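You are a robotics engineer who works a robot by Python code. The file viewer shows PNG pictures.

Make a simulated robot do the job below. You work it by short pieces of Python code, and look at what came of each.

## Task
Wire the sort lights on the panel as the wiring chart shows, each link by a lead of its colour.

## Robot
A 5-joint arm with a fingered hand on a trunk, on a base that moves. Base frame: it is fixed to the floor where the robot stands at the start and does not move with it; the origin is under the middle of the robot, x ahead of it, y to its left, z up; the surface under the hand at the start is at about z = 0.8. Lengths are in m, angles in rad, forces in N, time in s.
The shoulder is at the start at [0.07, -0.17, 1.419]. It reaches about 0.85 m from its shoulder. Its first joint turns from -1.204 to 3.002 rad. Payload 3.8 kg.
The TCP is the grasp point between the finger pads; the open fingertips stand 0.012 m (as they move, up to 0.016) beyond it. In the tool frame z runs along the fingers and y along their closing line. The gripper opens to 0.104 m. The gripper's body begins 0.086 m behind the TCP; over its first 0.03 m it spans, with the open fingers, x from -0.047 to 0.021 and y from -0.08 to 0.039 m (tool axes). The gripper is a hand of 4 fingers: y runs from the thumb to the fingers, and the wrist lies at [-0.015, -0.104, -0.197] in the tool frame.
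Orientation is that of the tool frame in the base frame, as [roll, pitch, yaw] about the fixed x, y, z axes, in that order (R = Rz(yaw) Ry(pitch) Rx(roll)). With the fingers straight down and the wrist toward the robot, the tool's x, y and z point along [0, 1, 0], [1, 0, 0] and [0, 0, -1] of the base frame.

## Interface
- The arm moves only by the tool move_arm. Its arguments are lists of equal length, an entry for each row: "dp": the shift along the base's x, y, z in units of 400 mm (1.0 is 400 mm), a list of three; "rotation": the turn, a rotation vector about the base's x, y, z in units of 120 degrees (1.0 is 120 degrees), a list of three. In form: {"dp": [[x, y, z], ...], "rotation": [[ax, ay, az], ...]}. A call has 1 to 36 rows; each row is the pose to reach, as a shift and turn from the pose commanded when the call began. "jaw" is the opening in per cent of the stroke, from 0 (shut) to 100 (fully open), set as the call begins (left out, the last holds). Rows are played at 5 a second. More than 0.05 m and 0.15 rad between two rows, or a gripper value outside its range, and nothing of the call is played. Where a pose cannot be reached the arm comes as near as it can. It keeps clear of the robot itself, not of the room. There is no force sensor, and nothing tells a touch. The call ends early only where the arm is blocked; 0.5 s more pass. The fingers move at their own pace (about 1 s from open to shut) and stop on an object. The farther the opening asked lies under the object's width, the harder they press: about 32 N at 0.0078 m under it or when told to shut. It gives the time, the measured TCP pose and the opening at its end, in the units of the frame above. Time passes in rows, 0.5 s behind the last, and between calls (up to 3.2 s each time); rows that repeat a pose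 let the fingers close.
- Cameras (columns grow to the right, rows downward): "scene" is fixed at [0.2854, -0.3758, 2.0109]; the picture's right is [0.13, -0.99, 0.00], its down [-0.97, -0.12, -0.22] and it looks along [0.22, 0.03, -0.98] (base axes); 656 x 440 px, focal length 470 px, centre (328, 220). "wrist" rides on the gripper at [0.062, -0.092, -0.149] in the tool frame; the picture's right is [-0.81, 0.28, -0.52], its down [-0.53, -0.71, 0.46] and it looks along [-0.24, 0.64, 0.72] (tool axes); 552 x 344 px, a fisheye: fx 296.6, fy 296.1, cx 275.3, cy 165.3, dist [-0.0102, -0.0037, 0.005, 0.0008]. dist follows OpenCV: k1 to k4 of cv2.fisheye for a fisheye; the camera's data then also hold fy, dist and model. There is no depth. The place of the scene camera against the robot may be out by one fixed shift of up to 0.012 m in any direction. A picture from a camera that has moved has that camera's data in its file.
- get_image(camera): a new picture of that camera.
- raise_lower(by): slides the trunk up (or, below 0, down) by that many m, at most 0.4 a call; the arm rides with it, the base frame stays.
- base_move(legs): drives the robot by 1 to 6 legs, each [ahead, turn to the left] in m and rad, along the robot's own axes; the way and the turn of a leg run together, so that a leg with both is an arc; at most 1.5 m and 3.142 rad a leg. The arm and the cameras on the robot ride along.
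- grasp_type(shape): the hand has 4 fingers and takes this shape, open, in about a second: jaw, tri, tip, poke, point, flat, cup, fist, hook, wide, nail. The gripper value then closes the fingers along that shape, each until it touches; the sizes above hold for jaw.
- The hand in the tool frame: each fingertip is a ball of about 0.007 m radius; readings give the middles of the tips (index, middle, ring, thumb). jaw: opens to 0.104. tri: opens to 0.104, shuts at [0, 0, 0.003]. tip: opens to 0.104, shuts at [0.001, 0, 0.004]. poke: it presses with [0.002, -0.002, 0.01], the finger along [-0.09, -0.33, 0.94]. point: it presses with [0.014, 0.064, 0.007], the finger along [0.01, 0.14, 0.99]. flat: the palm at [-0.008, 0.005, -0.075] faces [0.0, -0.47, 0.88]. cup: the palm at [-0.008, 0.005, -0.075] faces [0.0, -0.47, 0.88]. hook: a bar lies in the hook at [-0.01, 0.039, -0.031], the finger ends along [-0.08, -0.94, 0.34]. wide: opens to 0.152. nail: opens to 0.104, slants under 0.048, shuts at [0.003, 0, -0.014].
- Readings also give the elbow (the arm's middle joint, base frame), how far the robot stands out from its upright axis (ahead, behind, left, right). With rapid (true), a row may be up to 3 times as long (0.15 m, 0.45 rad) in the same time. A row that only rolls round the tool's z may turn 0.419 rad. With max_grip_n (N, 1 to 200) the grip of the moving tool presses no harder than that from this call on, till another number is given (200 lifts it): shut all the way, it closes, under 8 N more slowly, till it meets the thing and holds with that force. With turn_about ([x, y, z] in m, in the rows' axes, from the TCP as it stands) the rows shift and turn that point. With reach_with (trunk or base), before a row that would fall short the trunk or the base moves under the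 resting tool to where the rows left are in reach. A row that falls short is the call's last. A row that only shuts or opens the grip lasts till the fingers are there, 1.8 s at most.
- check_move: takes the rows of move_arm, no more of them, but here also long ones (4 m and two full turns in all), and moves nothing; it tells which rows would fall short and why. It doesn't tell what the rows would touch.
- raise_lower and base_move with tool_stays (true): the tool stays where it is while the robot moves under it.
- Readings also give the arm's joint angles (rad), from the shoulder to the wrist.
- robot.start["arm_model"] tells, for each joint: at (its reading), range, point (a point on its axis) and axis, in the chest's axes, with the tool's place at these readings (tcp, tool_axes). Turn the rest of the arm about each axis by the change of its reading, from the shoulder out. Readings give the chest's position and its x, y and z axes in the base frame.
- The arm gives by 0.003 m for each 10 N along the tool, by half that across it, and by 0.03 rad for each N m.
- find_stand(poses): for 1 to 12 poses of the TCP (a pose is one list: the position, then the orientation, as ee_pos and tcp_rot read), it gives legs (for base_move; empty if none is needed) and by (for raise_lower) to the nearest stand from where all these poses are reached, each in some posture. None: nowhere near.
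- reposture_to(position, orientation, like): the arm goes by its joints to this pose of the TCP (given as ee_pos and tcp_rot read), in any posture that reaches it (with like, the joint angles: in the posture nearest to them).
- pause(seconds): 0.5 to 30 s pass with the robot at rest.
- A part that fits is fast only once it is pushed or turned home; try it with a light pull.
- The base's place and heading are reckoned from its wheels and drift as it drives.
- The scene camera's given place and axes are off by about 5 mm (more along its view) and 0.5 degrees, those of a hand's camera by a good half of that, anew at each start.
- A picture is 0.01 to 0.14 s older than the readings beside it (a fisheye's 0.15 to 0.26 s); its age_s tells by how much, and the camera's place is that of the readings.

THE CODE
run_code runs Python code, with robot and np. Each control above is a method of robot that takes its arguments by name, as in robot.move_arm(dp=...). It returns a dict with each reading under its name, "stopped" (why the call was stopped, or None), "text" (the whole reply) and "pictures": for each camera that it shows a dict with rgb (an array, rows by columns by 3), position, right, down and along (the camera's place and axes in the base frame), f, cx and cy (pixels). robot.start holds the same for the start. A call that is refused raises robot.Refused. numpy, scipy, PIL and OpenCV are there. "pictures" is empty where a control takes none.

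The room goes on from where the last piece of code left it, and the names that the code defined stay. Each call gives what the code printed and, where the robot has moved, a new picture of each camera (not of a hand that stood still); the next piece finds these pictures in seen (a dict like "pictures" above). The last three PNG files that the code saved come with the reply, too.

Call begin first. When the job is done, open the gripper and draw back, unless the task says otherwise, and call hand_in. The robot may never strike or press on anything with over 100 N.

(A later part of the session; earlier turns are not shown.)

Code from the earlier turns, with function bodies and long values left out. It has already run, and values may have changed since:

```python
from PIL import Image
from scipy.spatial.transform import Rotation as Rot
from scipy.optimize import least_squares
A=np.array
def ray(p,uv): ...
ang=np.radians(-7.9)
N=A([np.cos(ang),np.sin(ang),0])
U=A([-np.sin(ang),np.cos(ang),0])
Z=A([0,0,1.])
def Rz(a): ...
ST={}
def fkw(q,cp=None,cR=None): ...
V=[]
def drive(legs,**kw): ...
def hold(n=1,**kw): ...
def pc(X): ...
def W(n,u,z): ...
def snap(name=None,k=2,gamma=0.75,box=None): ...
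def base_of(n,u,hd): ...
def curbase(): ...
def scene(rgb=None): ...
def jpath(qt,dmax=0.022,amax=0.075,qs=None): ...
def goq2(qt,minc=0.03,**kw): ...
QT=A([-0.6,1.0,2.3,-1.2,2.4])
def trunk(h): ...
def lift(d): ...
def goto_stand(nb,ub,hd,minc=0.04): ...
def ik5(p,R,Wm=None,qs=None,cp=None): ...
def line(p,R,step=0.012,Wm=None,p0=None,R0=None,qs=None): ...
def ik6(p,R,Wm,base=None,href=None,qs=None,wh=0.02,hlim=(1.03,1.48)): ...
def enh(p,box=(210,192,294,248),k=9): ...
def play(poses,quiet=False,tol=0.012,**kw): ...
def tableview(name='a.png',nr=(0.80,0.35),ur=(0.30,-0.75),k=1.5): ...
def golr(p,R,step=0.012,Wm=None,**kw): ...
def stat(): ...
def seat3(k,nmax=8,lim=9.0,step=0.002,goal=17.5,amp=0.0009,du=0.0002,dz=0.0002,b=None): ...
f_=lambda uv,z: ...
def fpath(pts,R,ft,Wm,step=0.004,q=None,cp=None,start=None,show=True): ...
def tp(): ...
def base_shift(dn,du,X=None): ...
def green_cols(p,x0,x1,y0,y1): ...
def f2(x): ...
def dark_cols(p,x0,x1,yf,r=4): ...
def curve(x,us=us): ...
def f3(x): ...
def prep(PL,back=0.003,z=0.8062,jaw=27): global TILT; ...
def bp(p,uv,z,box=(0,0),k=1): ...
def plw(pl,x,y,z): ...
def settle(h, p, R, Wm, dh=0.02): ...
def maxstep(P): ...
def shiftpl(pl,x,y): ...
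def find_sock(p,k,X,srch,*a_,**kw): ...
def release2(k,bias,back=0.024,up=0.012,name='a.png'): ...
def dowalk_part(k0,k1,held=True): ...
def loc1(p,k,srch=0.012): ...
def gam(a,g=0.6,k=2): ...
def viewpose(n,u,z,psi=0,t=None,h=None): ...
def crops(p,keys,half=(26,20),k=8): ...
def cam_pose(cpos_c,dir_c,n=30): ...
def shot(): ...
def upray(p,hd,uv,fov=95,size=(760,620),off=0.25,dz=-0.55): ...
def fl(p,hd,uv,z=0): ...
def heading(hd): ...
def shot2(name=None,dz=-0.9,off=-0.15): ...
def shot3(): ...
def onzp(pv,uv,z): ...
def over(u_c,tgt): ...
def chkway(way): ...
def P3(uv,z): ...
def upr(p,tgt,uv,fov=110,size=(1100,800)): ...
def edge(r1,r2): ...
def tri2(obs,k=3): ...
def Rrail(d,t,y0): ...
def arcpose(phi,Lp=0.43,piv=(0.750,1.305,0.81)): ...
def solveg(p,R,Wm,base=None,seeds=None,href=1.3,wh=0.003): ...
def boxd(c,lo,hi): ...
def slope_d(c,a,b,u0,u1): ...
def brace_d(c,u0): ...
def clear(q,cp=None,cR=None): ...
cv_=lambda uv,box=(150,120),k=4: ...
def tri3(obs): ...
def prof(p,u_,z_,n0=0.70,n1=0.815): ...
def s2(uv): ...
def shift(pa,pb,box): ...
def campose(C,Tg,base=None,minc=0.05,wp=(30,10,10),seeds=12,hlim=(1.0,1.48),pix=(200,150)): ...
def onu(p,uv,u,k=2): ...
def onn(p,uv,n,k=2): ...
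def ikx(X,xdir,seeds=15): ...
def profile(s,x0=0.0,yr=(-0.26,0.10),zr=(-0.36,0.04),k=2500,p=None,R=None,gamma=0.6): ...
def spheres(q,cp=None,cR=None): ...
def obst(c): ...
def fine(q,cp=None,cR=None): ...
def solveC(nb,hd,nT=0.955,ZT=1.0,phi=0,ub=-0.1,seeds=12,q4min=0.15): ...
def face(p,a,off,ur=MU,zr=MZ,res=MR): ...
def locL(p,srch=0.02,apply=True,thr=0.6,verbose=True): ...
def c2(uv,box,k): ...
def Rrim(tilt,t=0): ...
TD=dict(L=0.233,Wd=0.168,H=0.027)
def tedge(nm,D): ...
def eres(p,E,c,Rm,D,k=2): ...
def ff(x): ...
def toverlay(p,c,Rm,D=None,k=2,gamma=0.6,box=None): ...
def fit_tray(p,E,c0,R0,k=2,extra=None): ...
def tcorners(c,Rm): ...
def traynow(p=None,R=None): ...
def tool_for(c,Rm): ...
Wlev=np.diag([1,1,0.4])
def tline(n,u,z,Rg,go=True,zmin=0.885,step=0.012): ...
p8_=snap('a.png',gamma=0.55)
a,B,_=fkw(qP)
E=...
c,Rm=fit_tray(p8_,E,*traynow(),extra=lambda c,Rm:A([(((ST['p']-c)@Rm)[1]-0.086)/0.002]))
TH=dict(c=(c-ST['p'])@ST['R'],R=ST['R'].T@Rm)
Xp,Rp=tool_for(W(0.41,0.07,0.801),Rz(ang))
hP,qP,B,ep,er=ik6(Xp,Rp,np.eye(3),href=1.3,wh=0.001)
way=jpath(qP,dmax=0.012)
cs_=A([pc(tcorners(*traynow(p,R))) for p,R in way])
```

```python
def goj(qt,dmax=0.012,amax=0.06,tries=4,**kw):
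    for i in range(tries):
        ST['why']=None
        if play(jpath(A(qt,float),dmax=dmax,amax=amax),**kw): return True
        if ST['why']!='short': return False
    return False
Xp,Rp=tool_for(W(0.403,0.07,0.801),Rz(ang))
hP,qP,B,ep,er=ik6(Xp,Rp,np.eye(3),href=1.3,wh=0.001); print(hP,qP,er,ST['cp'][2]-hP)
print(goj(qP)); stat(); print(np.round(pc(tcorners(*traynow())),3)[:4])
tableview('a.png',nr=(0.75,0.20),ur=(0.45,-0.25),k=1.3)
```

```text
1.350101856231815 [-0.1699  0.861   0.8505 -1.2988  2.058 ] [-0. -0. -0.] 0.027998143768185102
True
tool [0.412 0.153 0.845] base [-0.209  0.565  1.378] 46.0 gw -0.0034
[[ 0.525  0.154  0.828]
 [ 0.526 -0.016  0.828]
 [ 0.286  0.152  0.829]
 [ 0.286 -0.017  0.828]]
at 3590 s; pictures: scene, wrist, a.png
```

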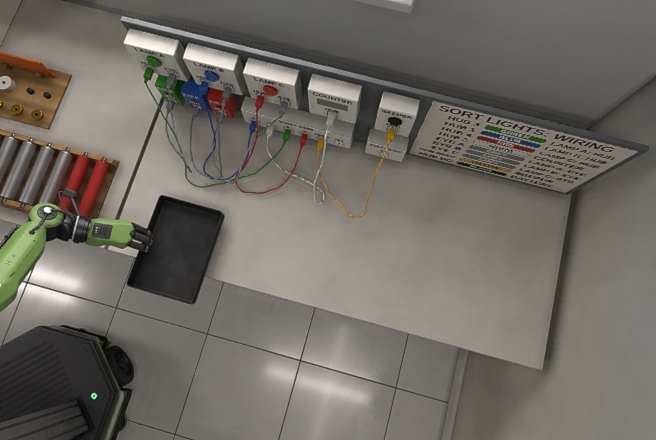

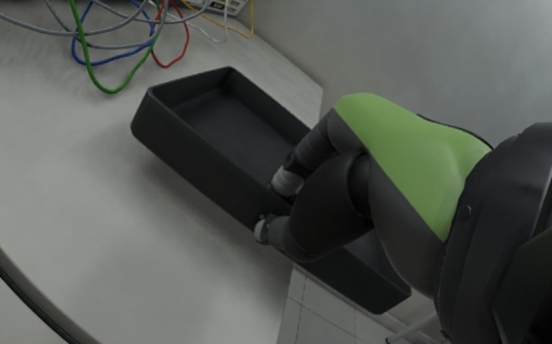

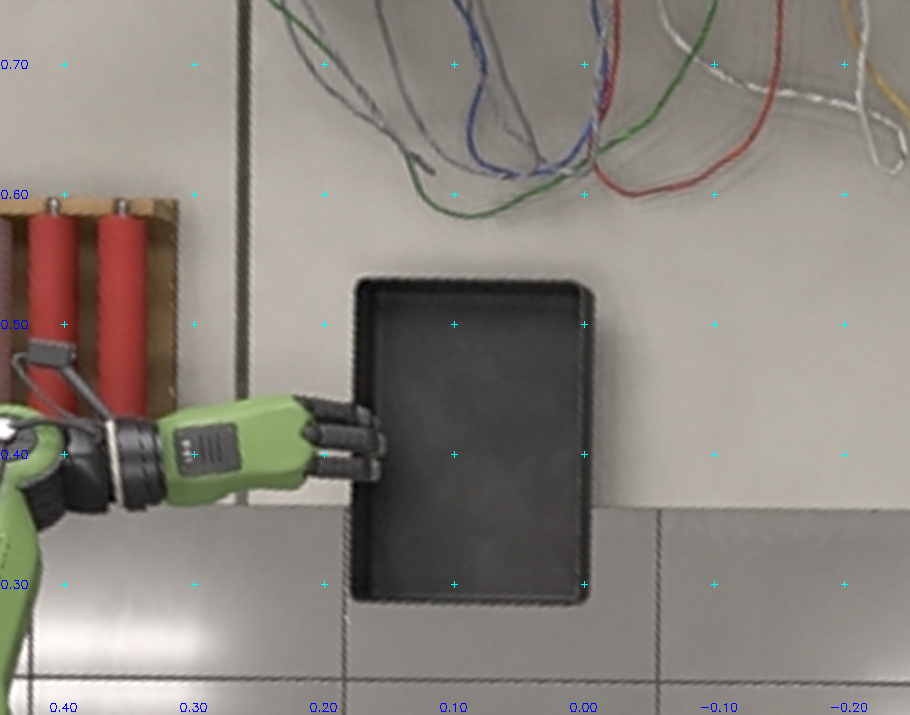

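```python
lift(-0.02); pa=snap(); lift(-0.005); pb=snap(); lift(-0.003); pc_=snap(); stat()
print(shift(pa,pb,(128,95,200,150)),shift(pb,pc_,(128,95,200,150)))
PLACE=dict(q=ST['q'].copy(),base=pc(ST['cp'])[0].copy(),TH=dict(TH))
hold(6,jaw=22); pd=snap(); lift(0.10); stat(); pe=snap('a.png',gamma=0.6)
```

```text
tool [0.411 0.153 0.819] base [-0.21   0.567  1.351] 46.0 gw -0.0034
(array([ 0.05, -0.12]), 0.998) (array([ 0.35, -0.79]), 0.998)
tool [0.411 0.153 0.918] base [-0.209  0.566  1.452] 46.0 gw 0.0219
at 3597 s; pictures: scene, wrist, a.png
```

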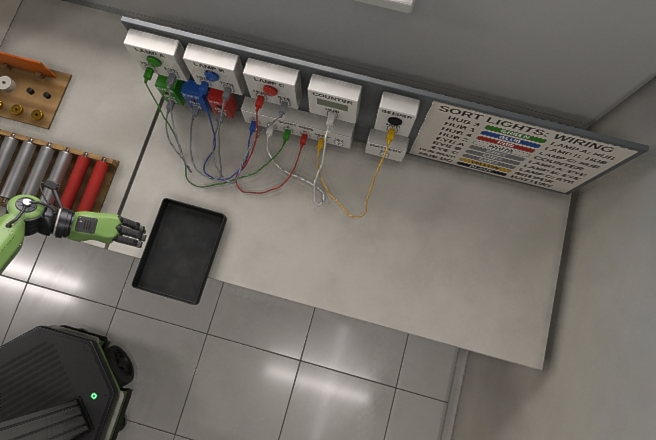

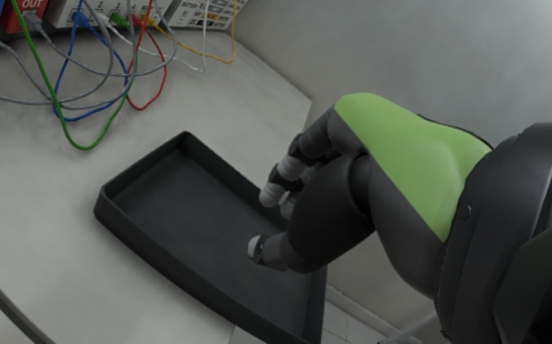

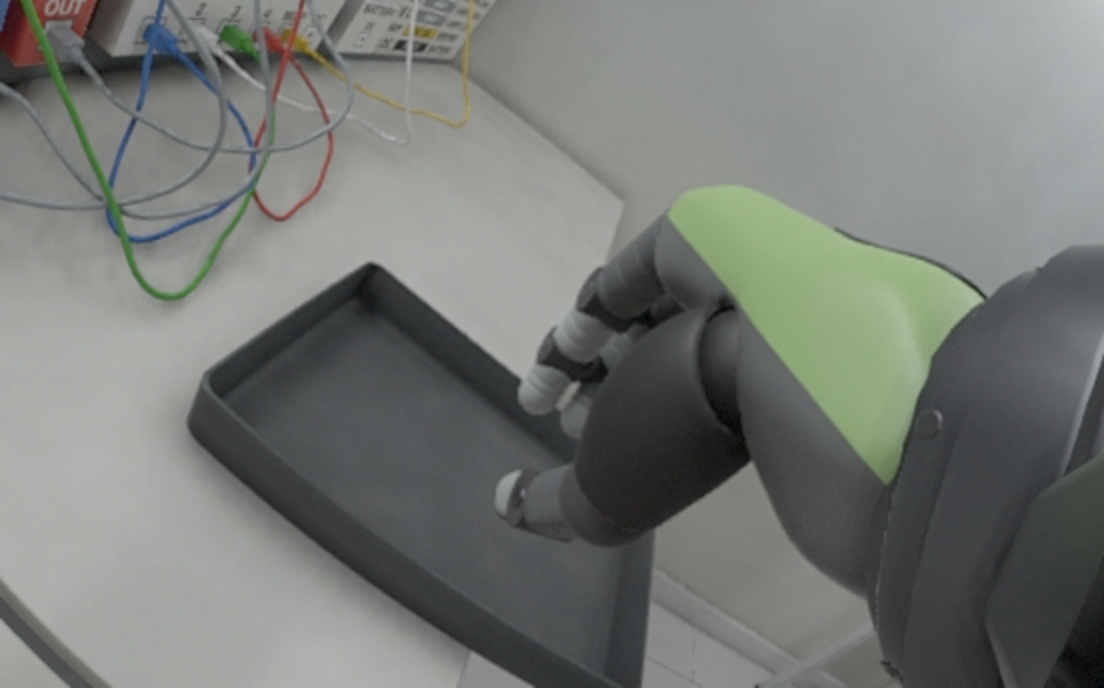

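```python
E=dict(Lt=[(215,394),(300,473),(420,573),(575,680)],Lb=[(200,442),(300,531),(440,631),(510,679)],Bt=[(212,367),(290,314),(362,266)],Rt=[(385,268),(450,324),(515,378)],Ft=[(654,540),(648,620),(642,680)])
flat=lambda c,Rm:A([(c[2]-0.8)/0.001,Rm[0,2]/0.003,Rm[1,2]/0.003])
TC,TR_=fit_tray(pe,E,W(0.405,0.07,0.8),Rz(ang),extra=flat); print(np.round(pc(tcorners(TC,TR_)),3)[:4], bp(pe,(470,652),0.8,k=2),bp(pe,(622,203),0.8,k=2))
def G3(c,Rm,d=0.043,w=0.045,gam=15,tau=16,rho=8):
    B=np.stack([A([0,1.,0]),A([0,0,1.]),A([1.,0,0])],1)   # tool x=+Y, y=+Z, z=+X
    B=Rz(np.radians(gam))@B@Rot.from_rotvec([np.radians(tau),0,0]).as_matrix()@Rot.from_rotvec([0,0,-np.radians(rho)]).as_matrix()
    return c+Rm@A([-TD['L']/2+d,TD['Wd']/2-w,0.001]),Rm@B
Xg,Rg3=G3(TC,TR_); print(np.round(pc(Xg),3),np.round(np.stack([N,U,Z])@Rg3,2))
res=[]
for hd in (0,20,40,60,80):
  for nb in (-0.65,-0.55,-0.45):
    for ub in (0.0,0.1,0.2,0.3,0.4):
        b=base_of(nb,ub,np.radians(hd))
        h,q,B,ep,er=ik6(Xg,Rg3,np.eye(3),base=b,href=0.8,qs=A([1.4,0.6,0.6,-0.5,0.2]),wh=0.001,hlim=(0.6,1.3))
        if ep<0.001 and np.linalg.norm(er)<1: res.append((hd,nb,ub,round(h,2),np.round(q,2)))
for r_ in res: print(r_)
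```

```text
rms 1.16 sig [0.7 0.9 0.7 3.  3.  7.8]
[[ 0.529  0.153  0.8  ]
 [ 0.526 -0.017  0.8  ]
 [ 0.289  0.156  0.8  ]
 [ 0.286 -0.014  0.8  ]] [0.3625 0.1537 0.8   ] [ 0.3845 -0.8559  0.8   ]
[[0.331 0.111 0.801]] [[-0.28  0.23  0.93]
 [ 0.95  0.2   0.24]
 [-0.13  0.95 -0.27]]
(20, -0.45, 0.0, np.float64(0.6), array([ 1.24,  0.01,  1.45, -0.75, -0.14]))
(20, -0.45, 0.1, np.float64(1.06), array([0.43, 0.2 , 1.2 , 0.3 , 0.06]))
(20, -0.45, 0.2, np.float64(0.95), array([0.38, 0.51, 1.51, 0.04, 0.36]))
(20, -0.45, 0.3, np.float64(0.87), array([0.37, 0.86, 1.55, 0.  , 0.71]))
(20, -0.45, 0.4, np.float64(0.81), array([0.37, 1.15, 1.41, 0.15, 1.  ]))
(40, -0.55, 0.0, np.float64(0.73), array([ 0.93,  0.59,  1.33, -0.39,  0.22]))
(40, -0.55, 0.1, np.float64(0.77), array([ 0.68,  0.88,  1.4 , -0.28,  0.55]))
(40, -0.55, 0.2, np.float64(0.74), array([ 0.52,  1.19,  1.36, -0.16,  0.9 ]))
(40, -0.55, 0.3, np.float64(0.69), array([0.42, 1.47, 1.17, 0.06, 1.19]))
(40, -0.55, 0.4, np.float64(0.69), array([0.4 , 1.54, 0.84, 0.39, 1.26]))
(40, -0.45, 0.0, np.float64(0.67), array([ 0.89,  0.62,  1.79, -0.82,  0.26]))
(40, -0.45, 0.1, np.float64(0.7), array([ 0.55,  1.13,  1.87, -0.68,  0.83]))
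(60, -0.65, 0.0, np.float64(0.76), array([0.91, 1.06, 0.79, 0.01, 0.47]))
(60, -0.65, 0.1, np.float64(0.74), array([0.68, 1.3 , 0.79, 0.09, 0.79]))
(60, -0.65, 0.2, np.float64(0.73), array([0.55, 1.46, 0.57, 0.33, 0.99]))
(60, -0.55, 0.0, np.float64(0.64), array([ 0.6 ,  1.39,  1.43, -0.52,  0.9 ]))
(80, -0.65, 0.0, np.float64(0.61), array([0.42, 1.73, 0.53, 0.07, 1.15]))
at 3597 s; pictures: none, as the robot has not moved
```

```python
ims=[]
for i in (7,8,9):
    ims.append((255*(V[i]['rgb']/255.)**0.7).astype(np.uint8))
for i in range(690,733):
    c=pc(V[i]['position'])[0]; d=A([V[i]['along']@N,V[i]['along']@U,V[i]['along'][2]])
    if c[0]<0.1: print(i,np.round(c,2),np.round(d,2))
Image.fromarray(np.hstack(ims)).save('a.png')
```

```text
723 [-0.09  0.8   1.5 ] [ 0.21  0.82 -0.54]
724 [-0.38  0.81  1.5 ] [-0.29  0.79 -0.54]
729 [-0.37  2.27  1.5 ] [-0.33  0.78 -0.54]
730 [-0.54  2.18  1.5 ] [-0.62  0.58 -0.54]
731 [-0.69  1.93  1.5 ] [-0.83  0.12 -0.54]
732 [-0.69  1.7   1.5 ] [-0.8  -0.27 -0.54]
at 3597 s; pictures: a.png
```

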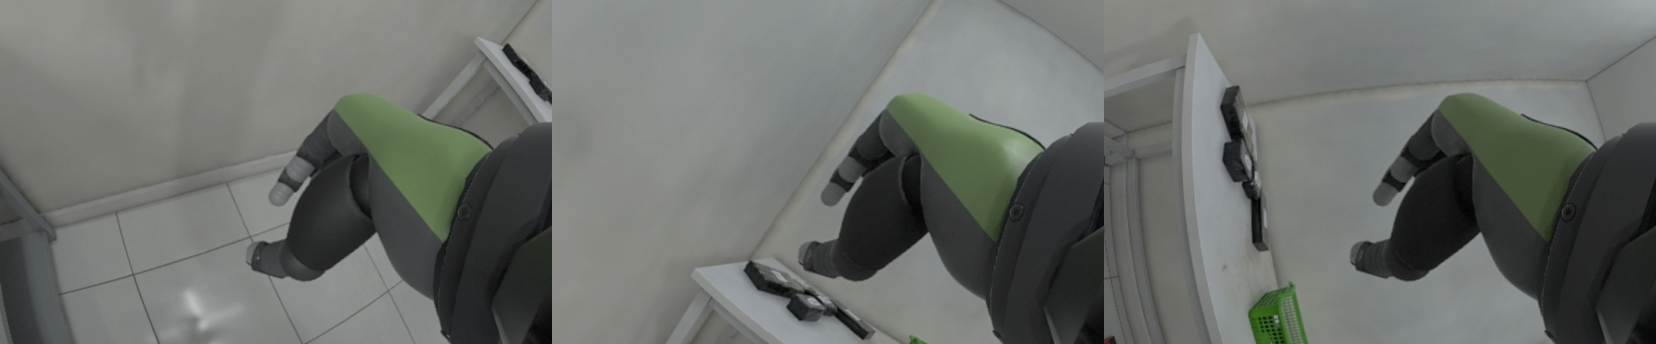

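```python
def oldpc(X): a=-0.1307; return np.round([X@A([np.cos(a),np.sin(a),0]),X@A([-np.sin(a),np.cos(a),0]),X[2]],3)
M=np.zeros((3,3)); b=np.zeros(3)
for i,uv in [(7,(477,38)),(8,(141,270)),(9,(94,34))]:
    p=V[i]; d=np.ravel(ray(p,A(uv,float))); d/=np.linalg.norm(d); P=np.eye(3)-np.outer(d,d); M+=P; b+=P@p['position']
X=np.linalg.solve(M,b); print(oldpc(X))
d=np.ravel(ray(V[9],A([117.,340]))); print(oldpc(V[9]['position']+d*(X[2]-V[9]['position'][2])/d[2]))
```

```text
[-0.956 -0.817  0.731]
[-0.97  -0.158  0.731]
at 3597 s; pictures: none, as the robot has not moved
```

```python
trunk(1.47); print(goq2(QT,0.05)); stat()
print(goto_stand(-0.52,0.175,20)); stat()
bF=curbase(); bF=(bF[0]+0.075*np.cos(bF[2]),bF[1]+0.075*np.sin(bF[2]),bF[2])
hG,qG,B,ep,er=ik6(Xg,Rg3,np.eye(3),base=bF,href=0.9,qs=A([0.38,0.51,1.51,0.04,0.36]),wh=0.0005,hlim=(0.6,1.3)); print(hG,qG,er)
cpG=A([ST['cp'][0],ST['cp'][1],hG]); a,B,_=fkw(qG,cpG); qR=ik5(a-0.05*N,B,qs=qG,cp=cpG); print(qR,pc(fkw(qR,cpG)[0]))
hold(1,jaw=75); print(goq2(qR,0.05)); stat(); trunk(hG+0.15); stat(); pf=snap('a.png',gamma=0.6); print(locL(pf,0.03))
```

```text
True
tool [0.318 0.584 1.086] base [-0.211  0.566  1.469] 46.0 gw 0.0219
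True
tool [-0.025 -0.028  1.087] base [-0.511  0.179  1.468] 20.9 gw 0.0219
0.8896468292646698 [ 0.3995  0.6248  1.6711 -0.1471  0.4715] [-0.  0.  0.]
[ 0.2562  0.7697  1.8915 -0.2792  0.6147] [[0.2113 0.0838 0.8008]]
True
tool [0.211 0.084 1.377] base [-0.511  0.179  1.468] 21.0 gw 0.0786
tool [0.211 0.084 0.951] base [-0.511  0.177  1.043] 21.0 gw 0.0786
locL n 13 shift mm [10.6 12.1  0.5] yaw 0.97 rms 0.16 sig [1.1 1.2 0.8 6.7]
[0.0106 0.0121 0.0005 0.017 ]
at 3623 s; pictures: scene, wrist, a.png
```

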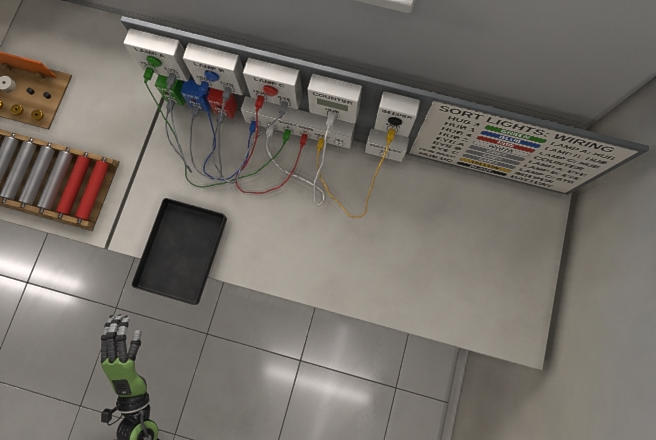

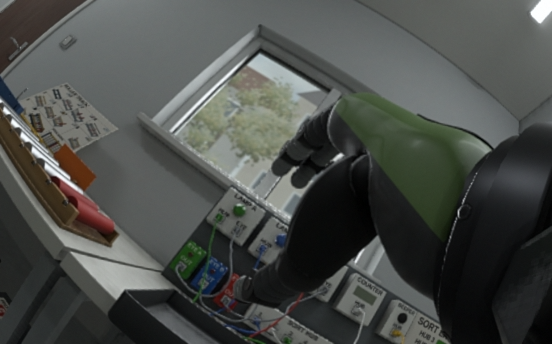

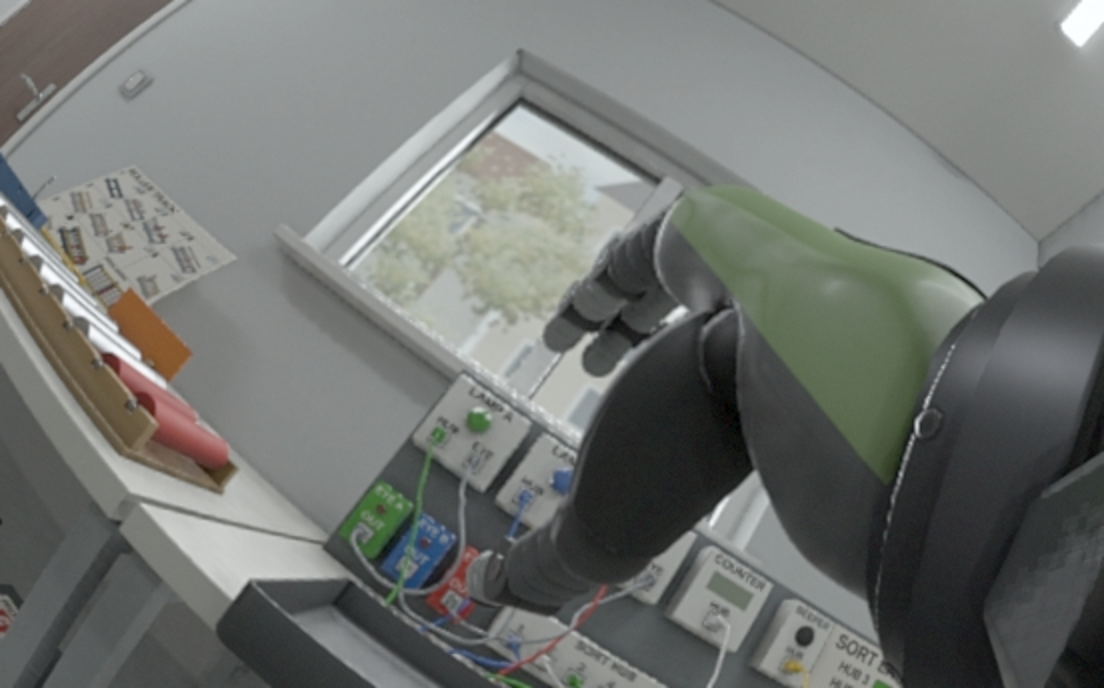

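```python
lift(-0.07); pg=snap('a.png',gamma=0.6); lift(-0.07); ph=snap('b.png',gamma=0.6); stat()
```

```text
tool [0.203 0.082 0.811] base [-0.518  0.188  0.901] 20.0 gw 0.0786
at 3626 s; pictures: scene, wrist, a.png, b.png
```

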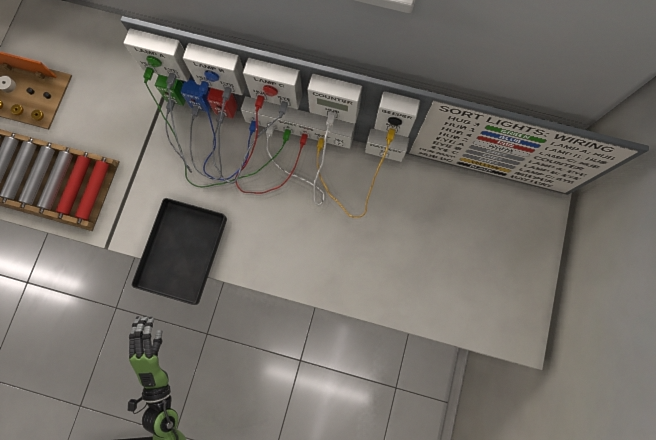

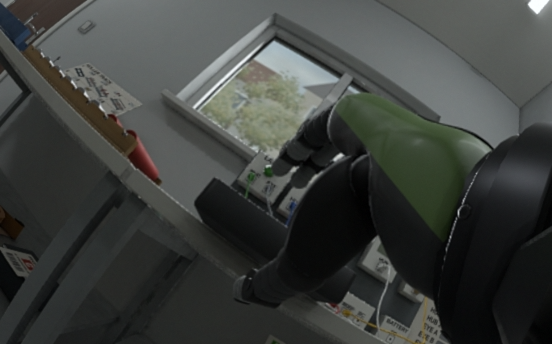

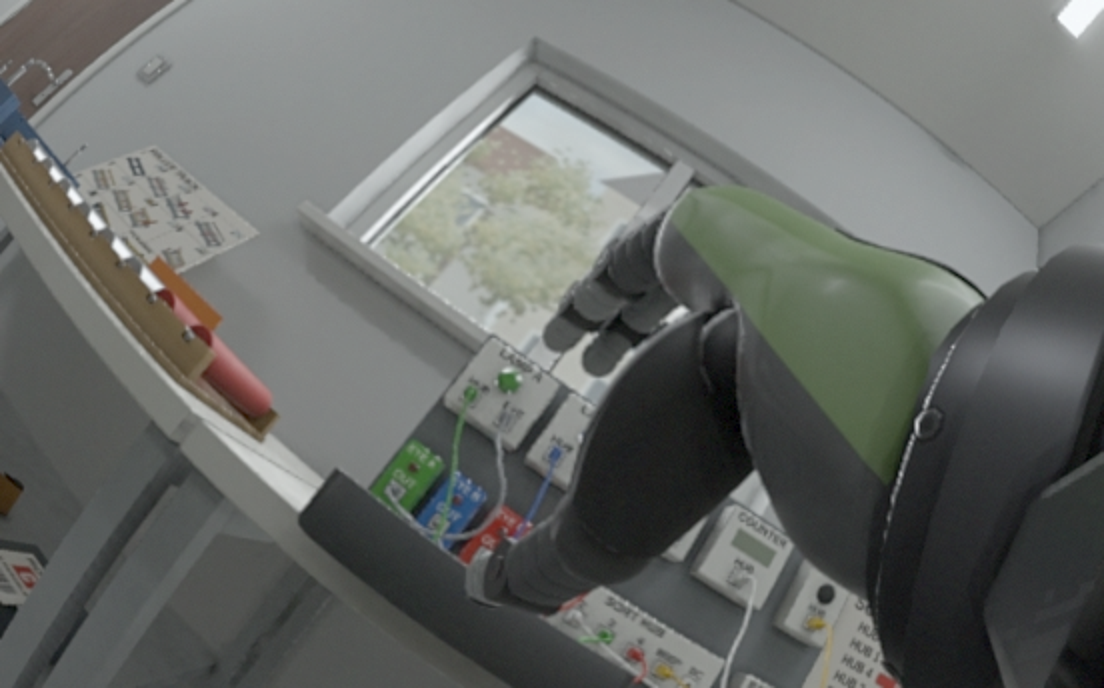

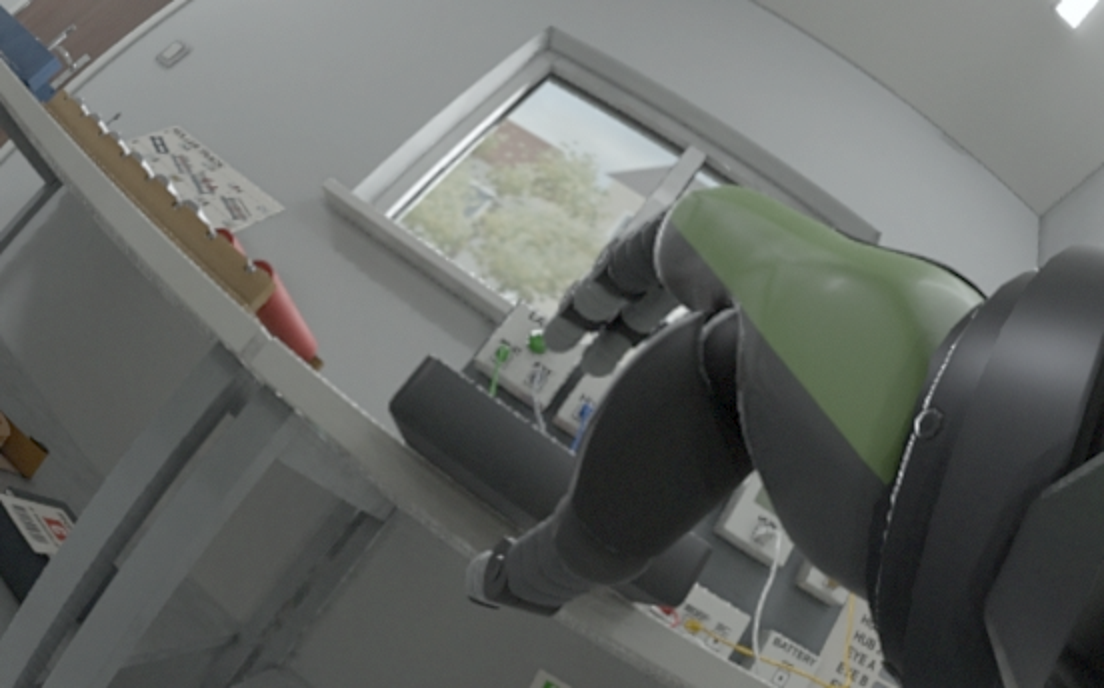

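```python
def fit_flat(obs,c0,a0):
    D=(TD['L'],TD['Wd'],TD['H'])
    def ff(x):
        c=c0+x[:3]; Rm=Rz(a0+x[3]); return np.concatenate([eres(p,E,c,Rm,D) for p,E in obs]+[[x[2]/0.002,x[0]/0.05,x[1]/0.05,x[3]/0.05]])
    o=least_squares(ff,np.zeros(4),loss='soft_l1',x_scale=0.001); x=o.x; print('res',np.round(o.fun,1),'sig',np.round(np.sqrt(np.diag(np.linalg.inv(o.jac.T@o.jac)))*1e3,1)); return c0+x[:3],Rz(a0+x[3])
Ef=dict(Ft=[(262,590),(320,636),(385,680)],Lt=[(280,579),(340,579)],Fb=[(228,650),(268,683)])
Eg=dict(Ft=[(348,477),(410,526),(460,561),(560,629),(620,668)],Fb=[(312,537),(400,606),(500,674)])
Eh=dict(Ft=[(442,363),(500,401),(570,451),(700,537)],Lb=[(394,420),(404,438)])
TC,TR_=fit_flat([(pf,Ef),(pg,Eg),(ph,Eh)],W(0.407,0.07,0.8),ang); print(np.round(pc(tcorners(TC,TR_)),3)[:4])
Image.fromarray(toverlay(ph,TC,TR_)).save('a.png')
Xg,Rg3=G3(TC,TR_); print(pc(Xg))
drive([[0.075,0]]); stat(); pi_=snap(); Image.fromarray(toverlay(pi_,TC,TR_)).save('b.png')
```

```text
res [ 2.   3.7  6.2  0.  -0.3 -0.6  0.5 -1.2 -1.2 -0.4 -0.5 -1.4 -1.4 -0.8 -0.1 -0.1  1.4  0.9  1.1 -0.1 -0.3  1.2 -0.  -0.  -0.3] sig [ 1.9  1.3  0.3 17. ]
[[ 0.527  0.151  0.802]
 [ 0.524 -0.019  0.802]
 [ 0.287  0.155  0.802]
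 [ 0.284 -0.015  0.802]]
[[0.3294 0.1094 0.8033]]
tool [0.275 0.107 0.811] base [-0.446  0.213  0.901] 20.0 gw 0.0786
at 3627 s; pictures: scene, wrist, a.png, b.png
```

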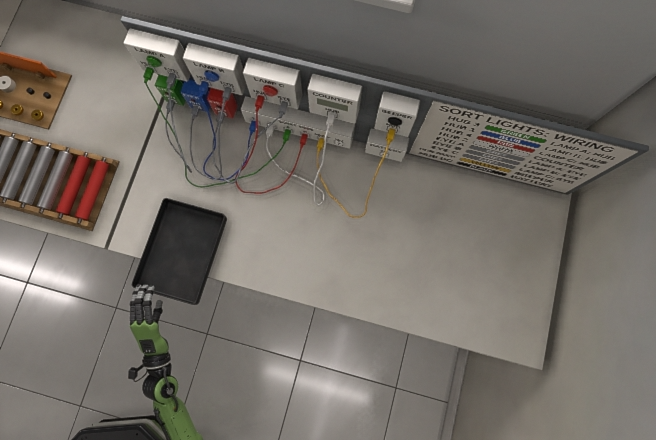

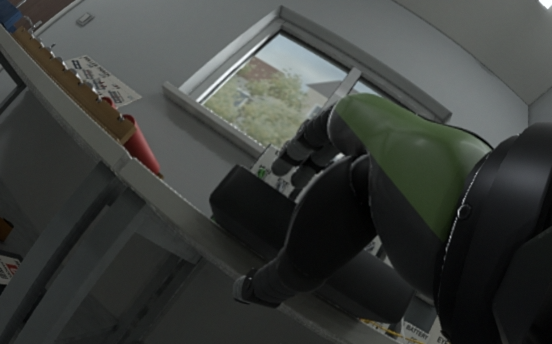

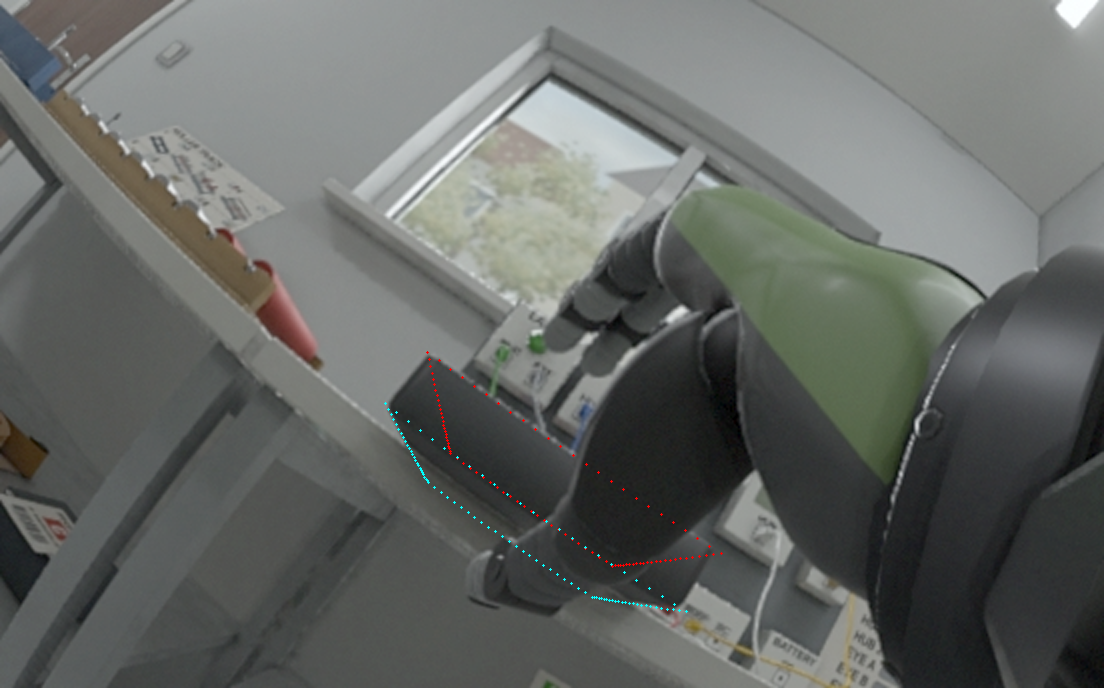

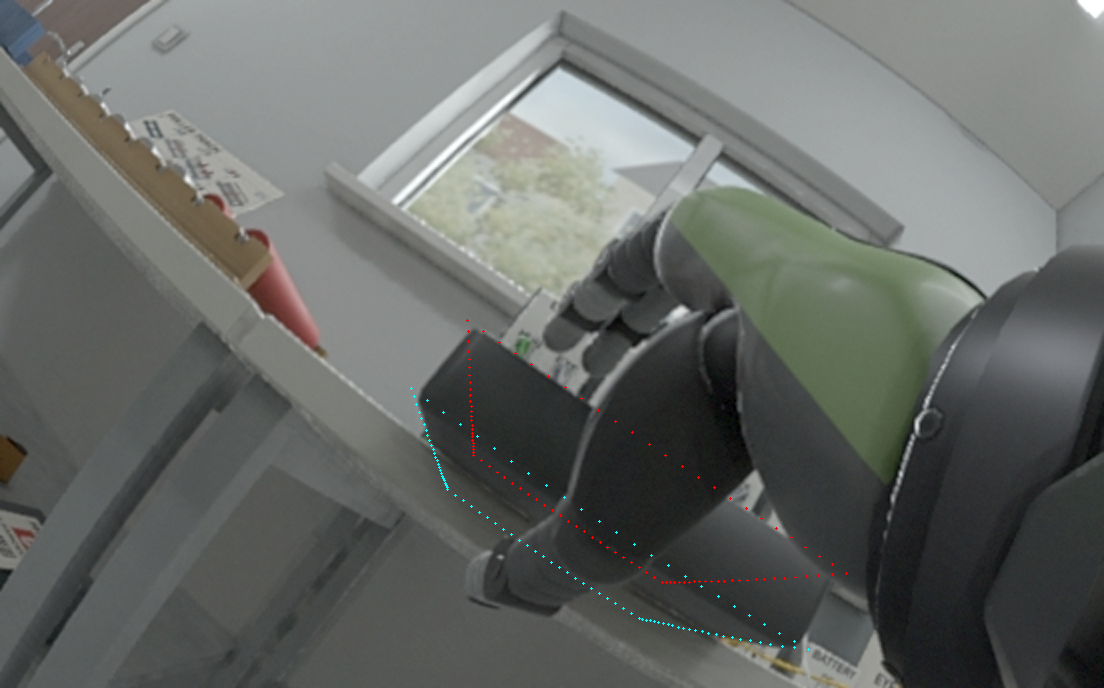

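```python
hG,qG,B,ep,er=ik6(Xg,Rg3,np.eye(3),href=ST['cp'][2],wh=0.5,hlim=(0.6,1.3)); print(hG,qG,er)
print(golr(Xg+0.006*Z,Rg3,step=0.008)); stat()
print(golr(Xg-0.001*Z,Rg3,step=0.004)); hold(3,jaw=45); stat(); pa=snap(); sa=scene()
hold(8,jaw=0,max_grip_n=8); hold(4); stat(); print([l for l in ST['r']['text'].split('\n') if 'fingertips' in l]); pb=snap(); sb=scene()
Image.fromarray(np.hstack([toverlay(p,TC,TR_,box=(170,110,450,340),k=3) for p in (pa,pb)])).save('a.png')
Image.fromarray(np.hstack([enh(p,(100,180,250,380),k=4) for p in (sa,sb)])).save('b.png')
```

```text
0.9162167293153515 [ 0.3915  0.586   1.6073 -0.0688  0.4374] [ 0.1498 -0.1653 -0.2666]
True
tool [0.328 0.11  0.81 ] base [-0.447  0.212  0.901] 20.0 gw 0.0786
True
tool [0.329 0.11  0.803] base [-0.447  0.212  0.901] 20.0 gw 0.0465
tool [0.328 0.109 0.803] base [-0.447  0.212  0.901] 20.0 gw 0.0037
['fingertips: [[0.0065, 0.0112, 0.0028], [-0.0107, 0.0072, 0.0047], [-0.0271, 0.0035, -0.0004], [0.0009, -0.0075, 0.0027]]']
at 3636 s; pictures: scene, wrist, a.png, b.png
```

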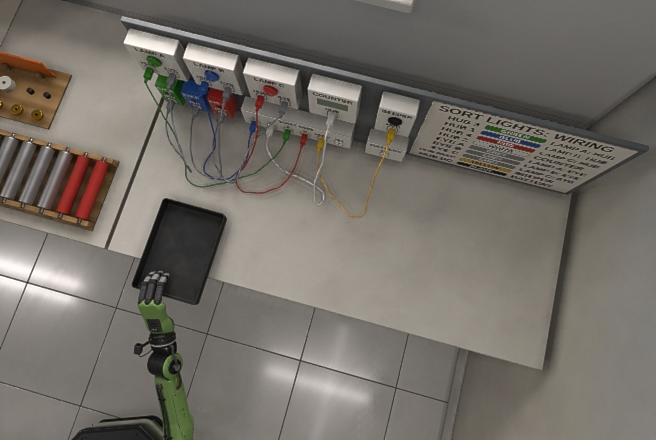

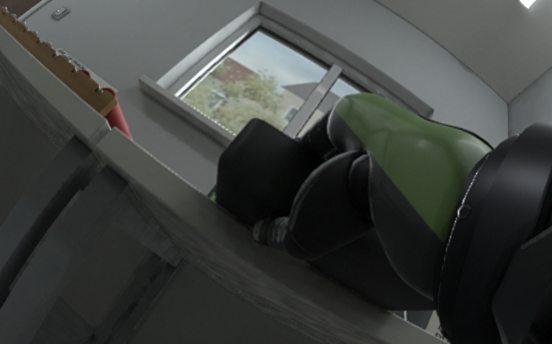

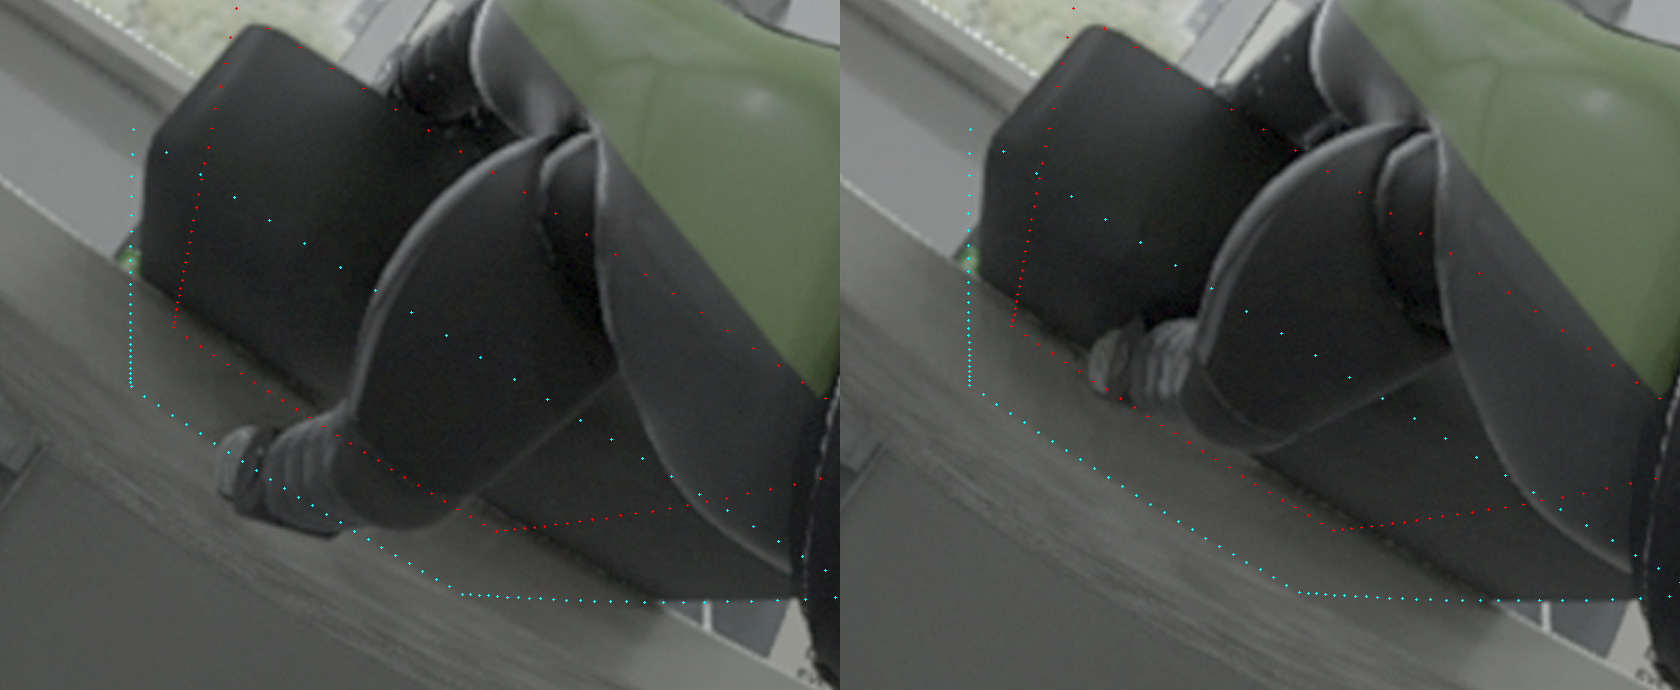

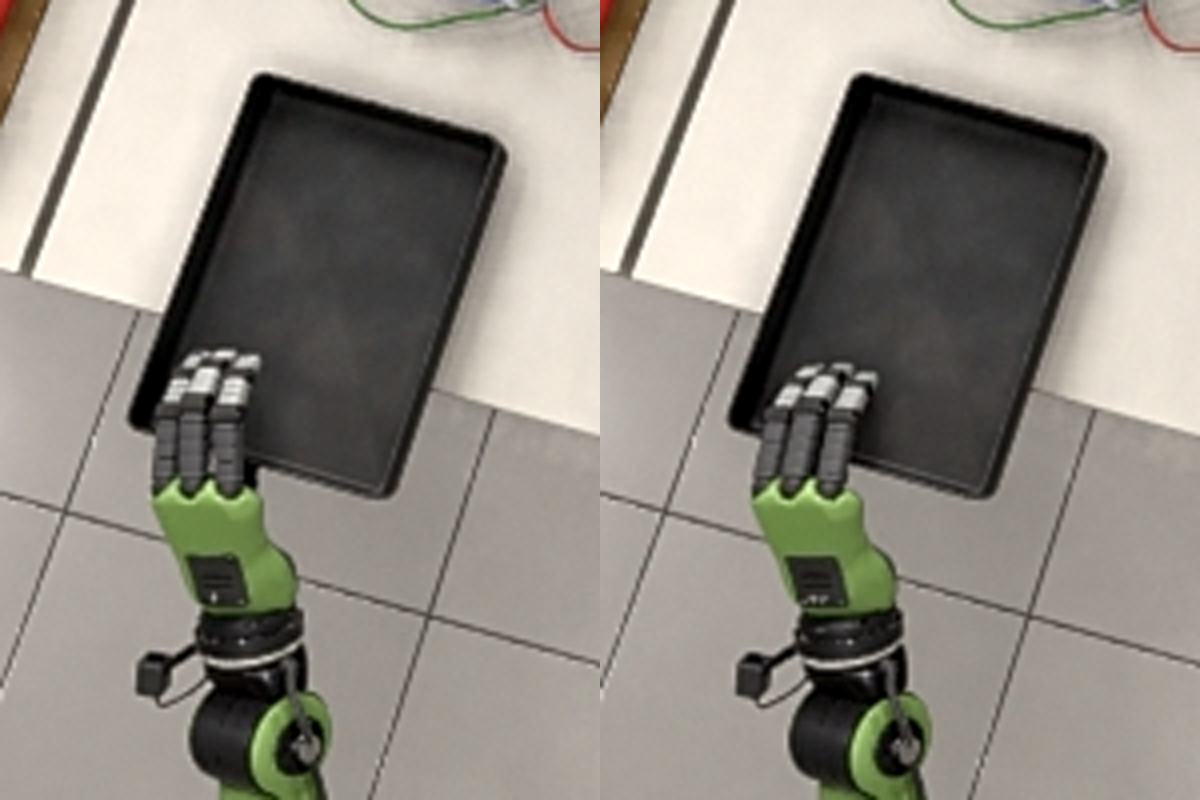

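```python
def ft(): print([l for l in ST['r']['text'].split('\n') if 'fingertips' in l][0])
hold(5,jaw=0,max_grip_n=40); ft(); pa=snap()
TH=dict(c=(TC-ST['p'])@ST['R'],R=ST['R'].T@TR_); G3REC=dict(q=ST['q'].copy(),base=pc(ST['cp'])[0].copy(),TH=dict(TH))
lift(0.01); lift(0.015); stat(); ft(); pb=snap(); sb=scene()
Image.fromarray(np.hstack([toverlay(pa,TC,TR_,box=(170,110,450,340),k=3),toverlay(pb,*traynow(),box=(170,110,450,340),k=3)])).save('a.png')
Image.fromarray(toverlay(sb,*traynow(),box=(100,180,250,380),k=4)).save('b.png')
```

```text
fingertips: [[0.0047, 0.0077, 0.0025], [-0.014, 0.0059, 0.0049], [-0.0263, 0.0036, -0.0013], [0.0008, -0.0058, 0.0019]]
tool [0.328 0.109 0.825] base [-0.446  0.213  0.926] 20.0 gw -0.002
fingertips: [[0.0057, 0.0071, 0.0015], [-0.0129, 0.0056, 0.0032], [-0.0269, 0.0013, -0.0014], [0.0019, -0.0059, 0.0019]]
at 3639 s; pictures: scene, wrist, a.png, b.png
```

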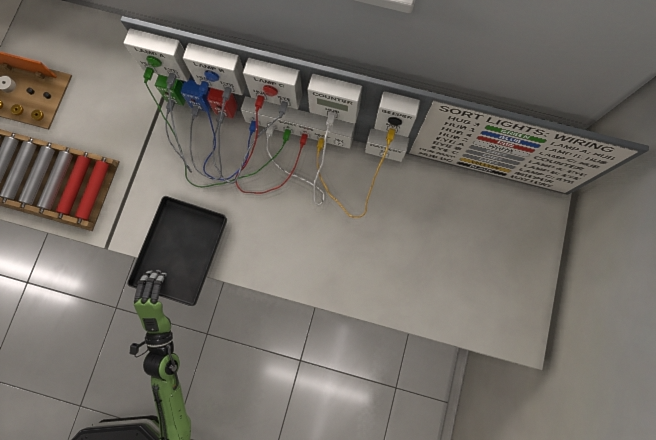

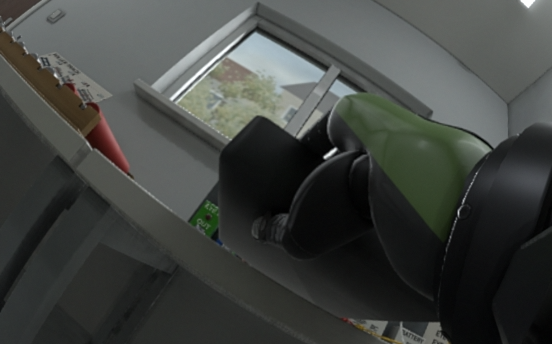

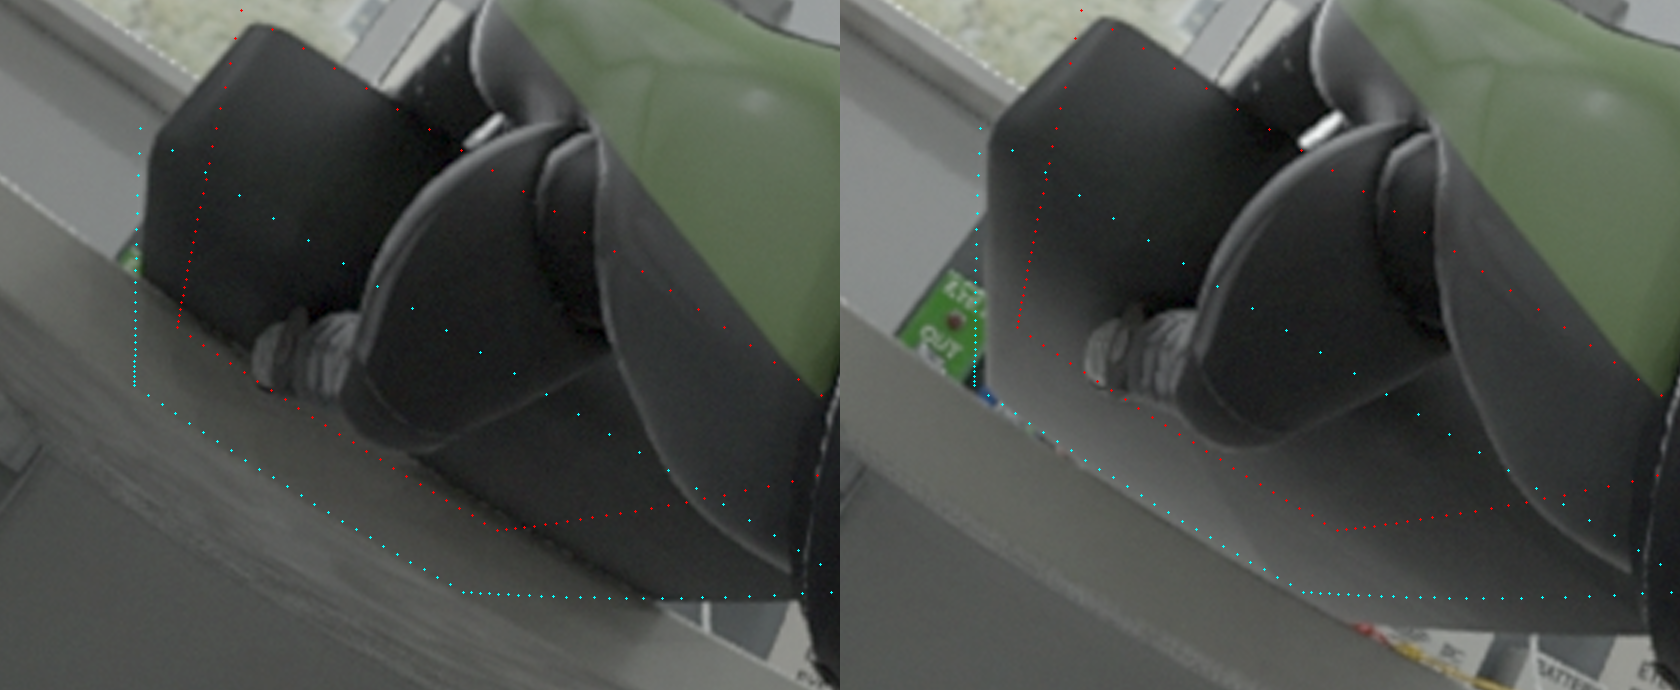

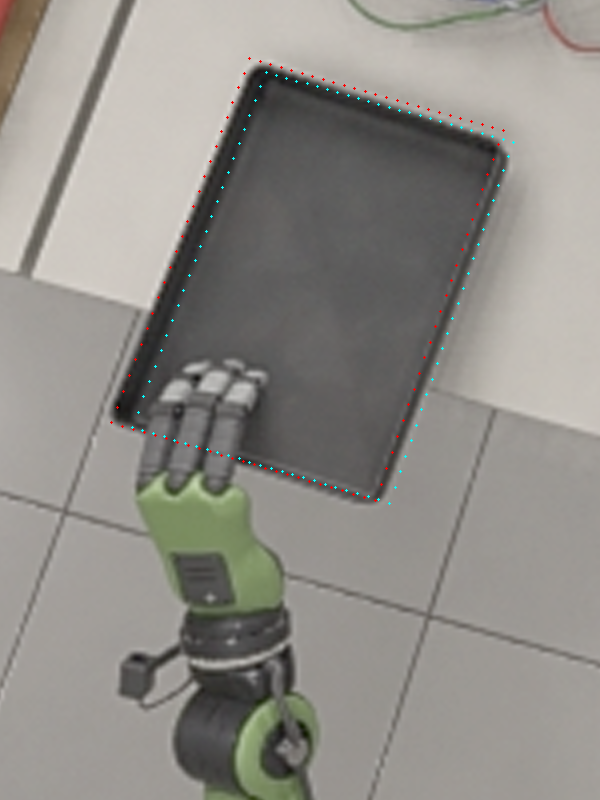

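```python
lift(0.06); pa=snap(); ft(); lift(0.25); stat(); pb=snap(); print(shift(pa,pb,(235,125,300,200)))
qV=A([1.35,0.30,0.5,-1.25,0.15]); a,B,_=fkw(qV); print(pc(a),np.round(np.stack([N,U,Z])@B,2))
way=jpath(qV); cs_=A([pc(tcorners(*traynow(p,R))) for p,R in way]); print(np.round(cs_[::3,:,2].min(1),3),np.round(cs_[::3,:,0].max(1),3),np.round(cs_[::3,:,0].mean(1),3))
if cs_[:,:,2].min()>0.87 and cs_[:,:,0].max()<0.66: print(goj(qV,dmax=0.015,amax=0.05)); stat(); ft(); pc_=snap('a.png',gamma=0.6)
```

```text
fingertips: [[0.007, 0.0084, 0.0018], [-0.0106, 0.0058, 0.0045], [-0.0269, 0.0013, -0.0014], [0.0029, -0.007, 0.0021]]
tool [0.329 0.11  1.135] base [-0.446  0.212  1.235] 20.0 gw -0.0005
(array([1.22, 0.82]), 0.985)
[[0.3937 0.1249 1.0443]] [[ 0.07  1.   -0.03]
 [ 1.   -0.07  0.02]
 [ 0.02 -0.03 -1.  ]]
[1.12  1.068 1.014 0.959 0.91  0.873 0.851 0.846] [0.55  0.598 0.624 0.629 0.614 0.582 0.534 0.472] [0.424 0.463 0.486 0.496 0.493 0.478 0.451 0.413]
at 3643 s; pictures: scene, wrist
```

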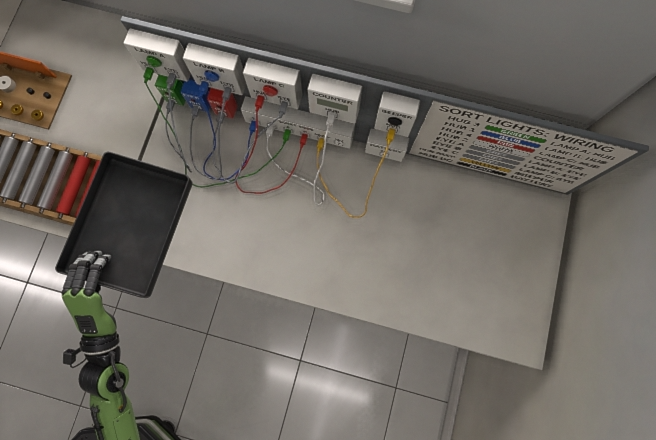

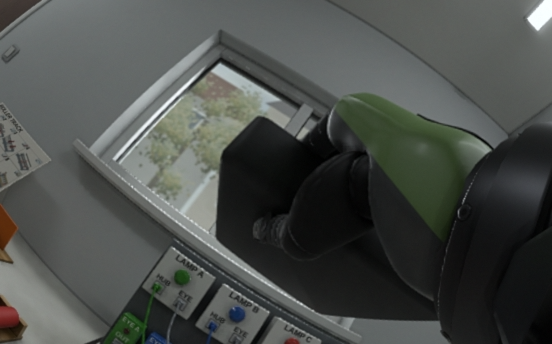

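```python
lift(0.12)
way=jpath(qV); cs_=A([pc(tcorners(*traynow(p,R))) for p,R in way]); print(cs_[:,:,2].min(),cs_[:,:,0].max())
if cs_[:,:,2].min()>0.9 and cs_[:,:,0].max()<0.66: print(goj(qV,dmax=0.015,amax=0.05)); stat(); ft()
lift(-0.09); pc_=snap(); Image.fromarray(toverlay(pc_,*traynow(),k=2)).save('a.png'); print(np.round(pc(tcorners(*traynow())),3))
```

```text
0.9652511522926462 0.6293385510867642
True
tool [0.393 0.126 1.164] base [-0.446  0.212  1.355] 20.0 gw -0.0008
fingertips: [[0.0049, 0.0082, 0.0023], [-0.0117, 0.0056, 0.0034], [-0.0269, 0.0028, -0.0003], [0.0006, -0.006, 0.0025]]
[[ 0.44   0.113  0.876]
 [ 0.396 -0.047  0.915]
 [ 0.398  0.179  1.103]
 [ 0.355  0.019  1.141]
 [ 0.47   0.107  0.884]
 [ 0.427 -0.053  0.922]
 [ 0.429  0.172  1.11 ]
 [ 0.386  0.013  1.149]]
at 3655 s; pictures: scene, wrist, a.png
```

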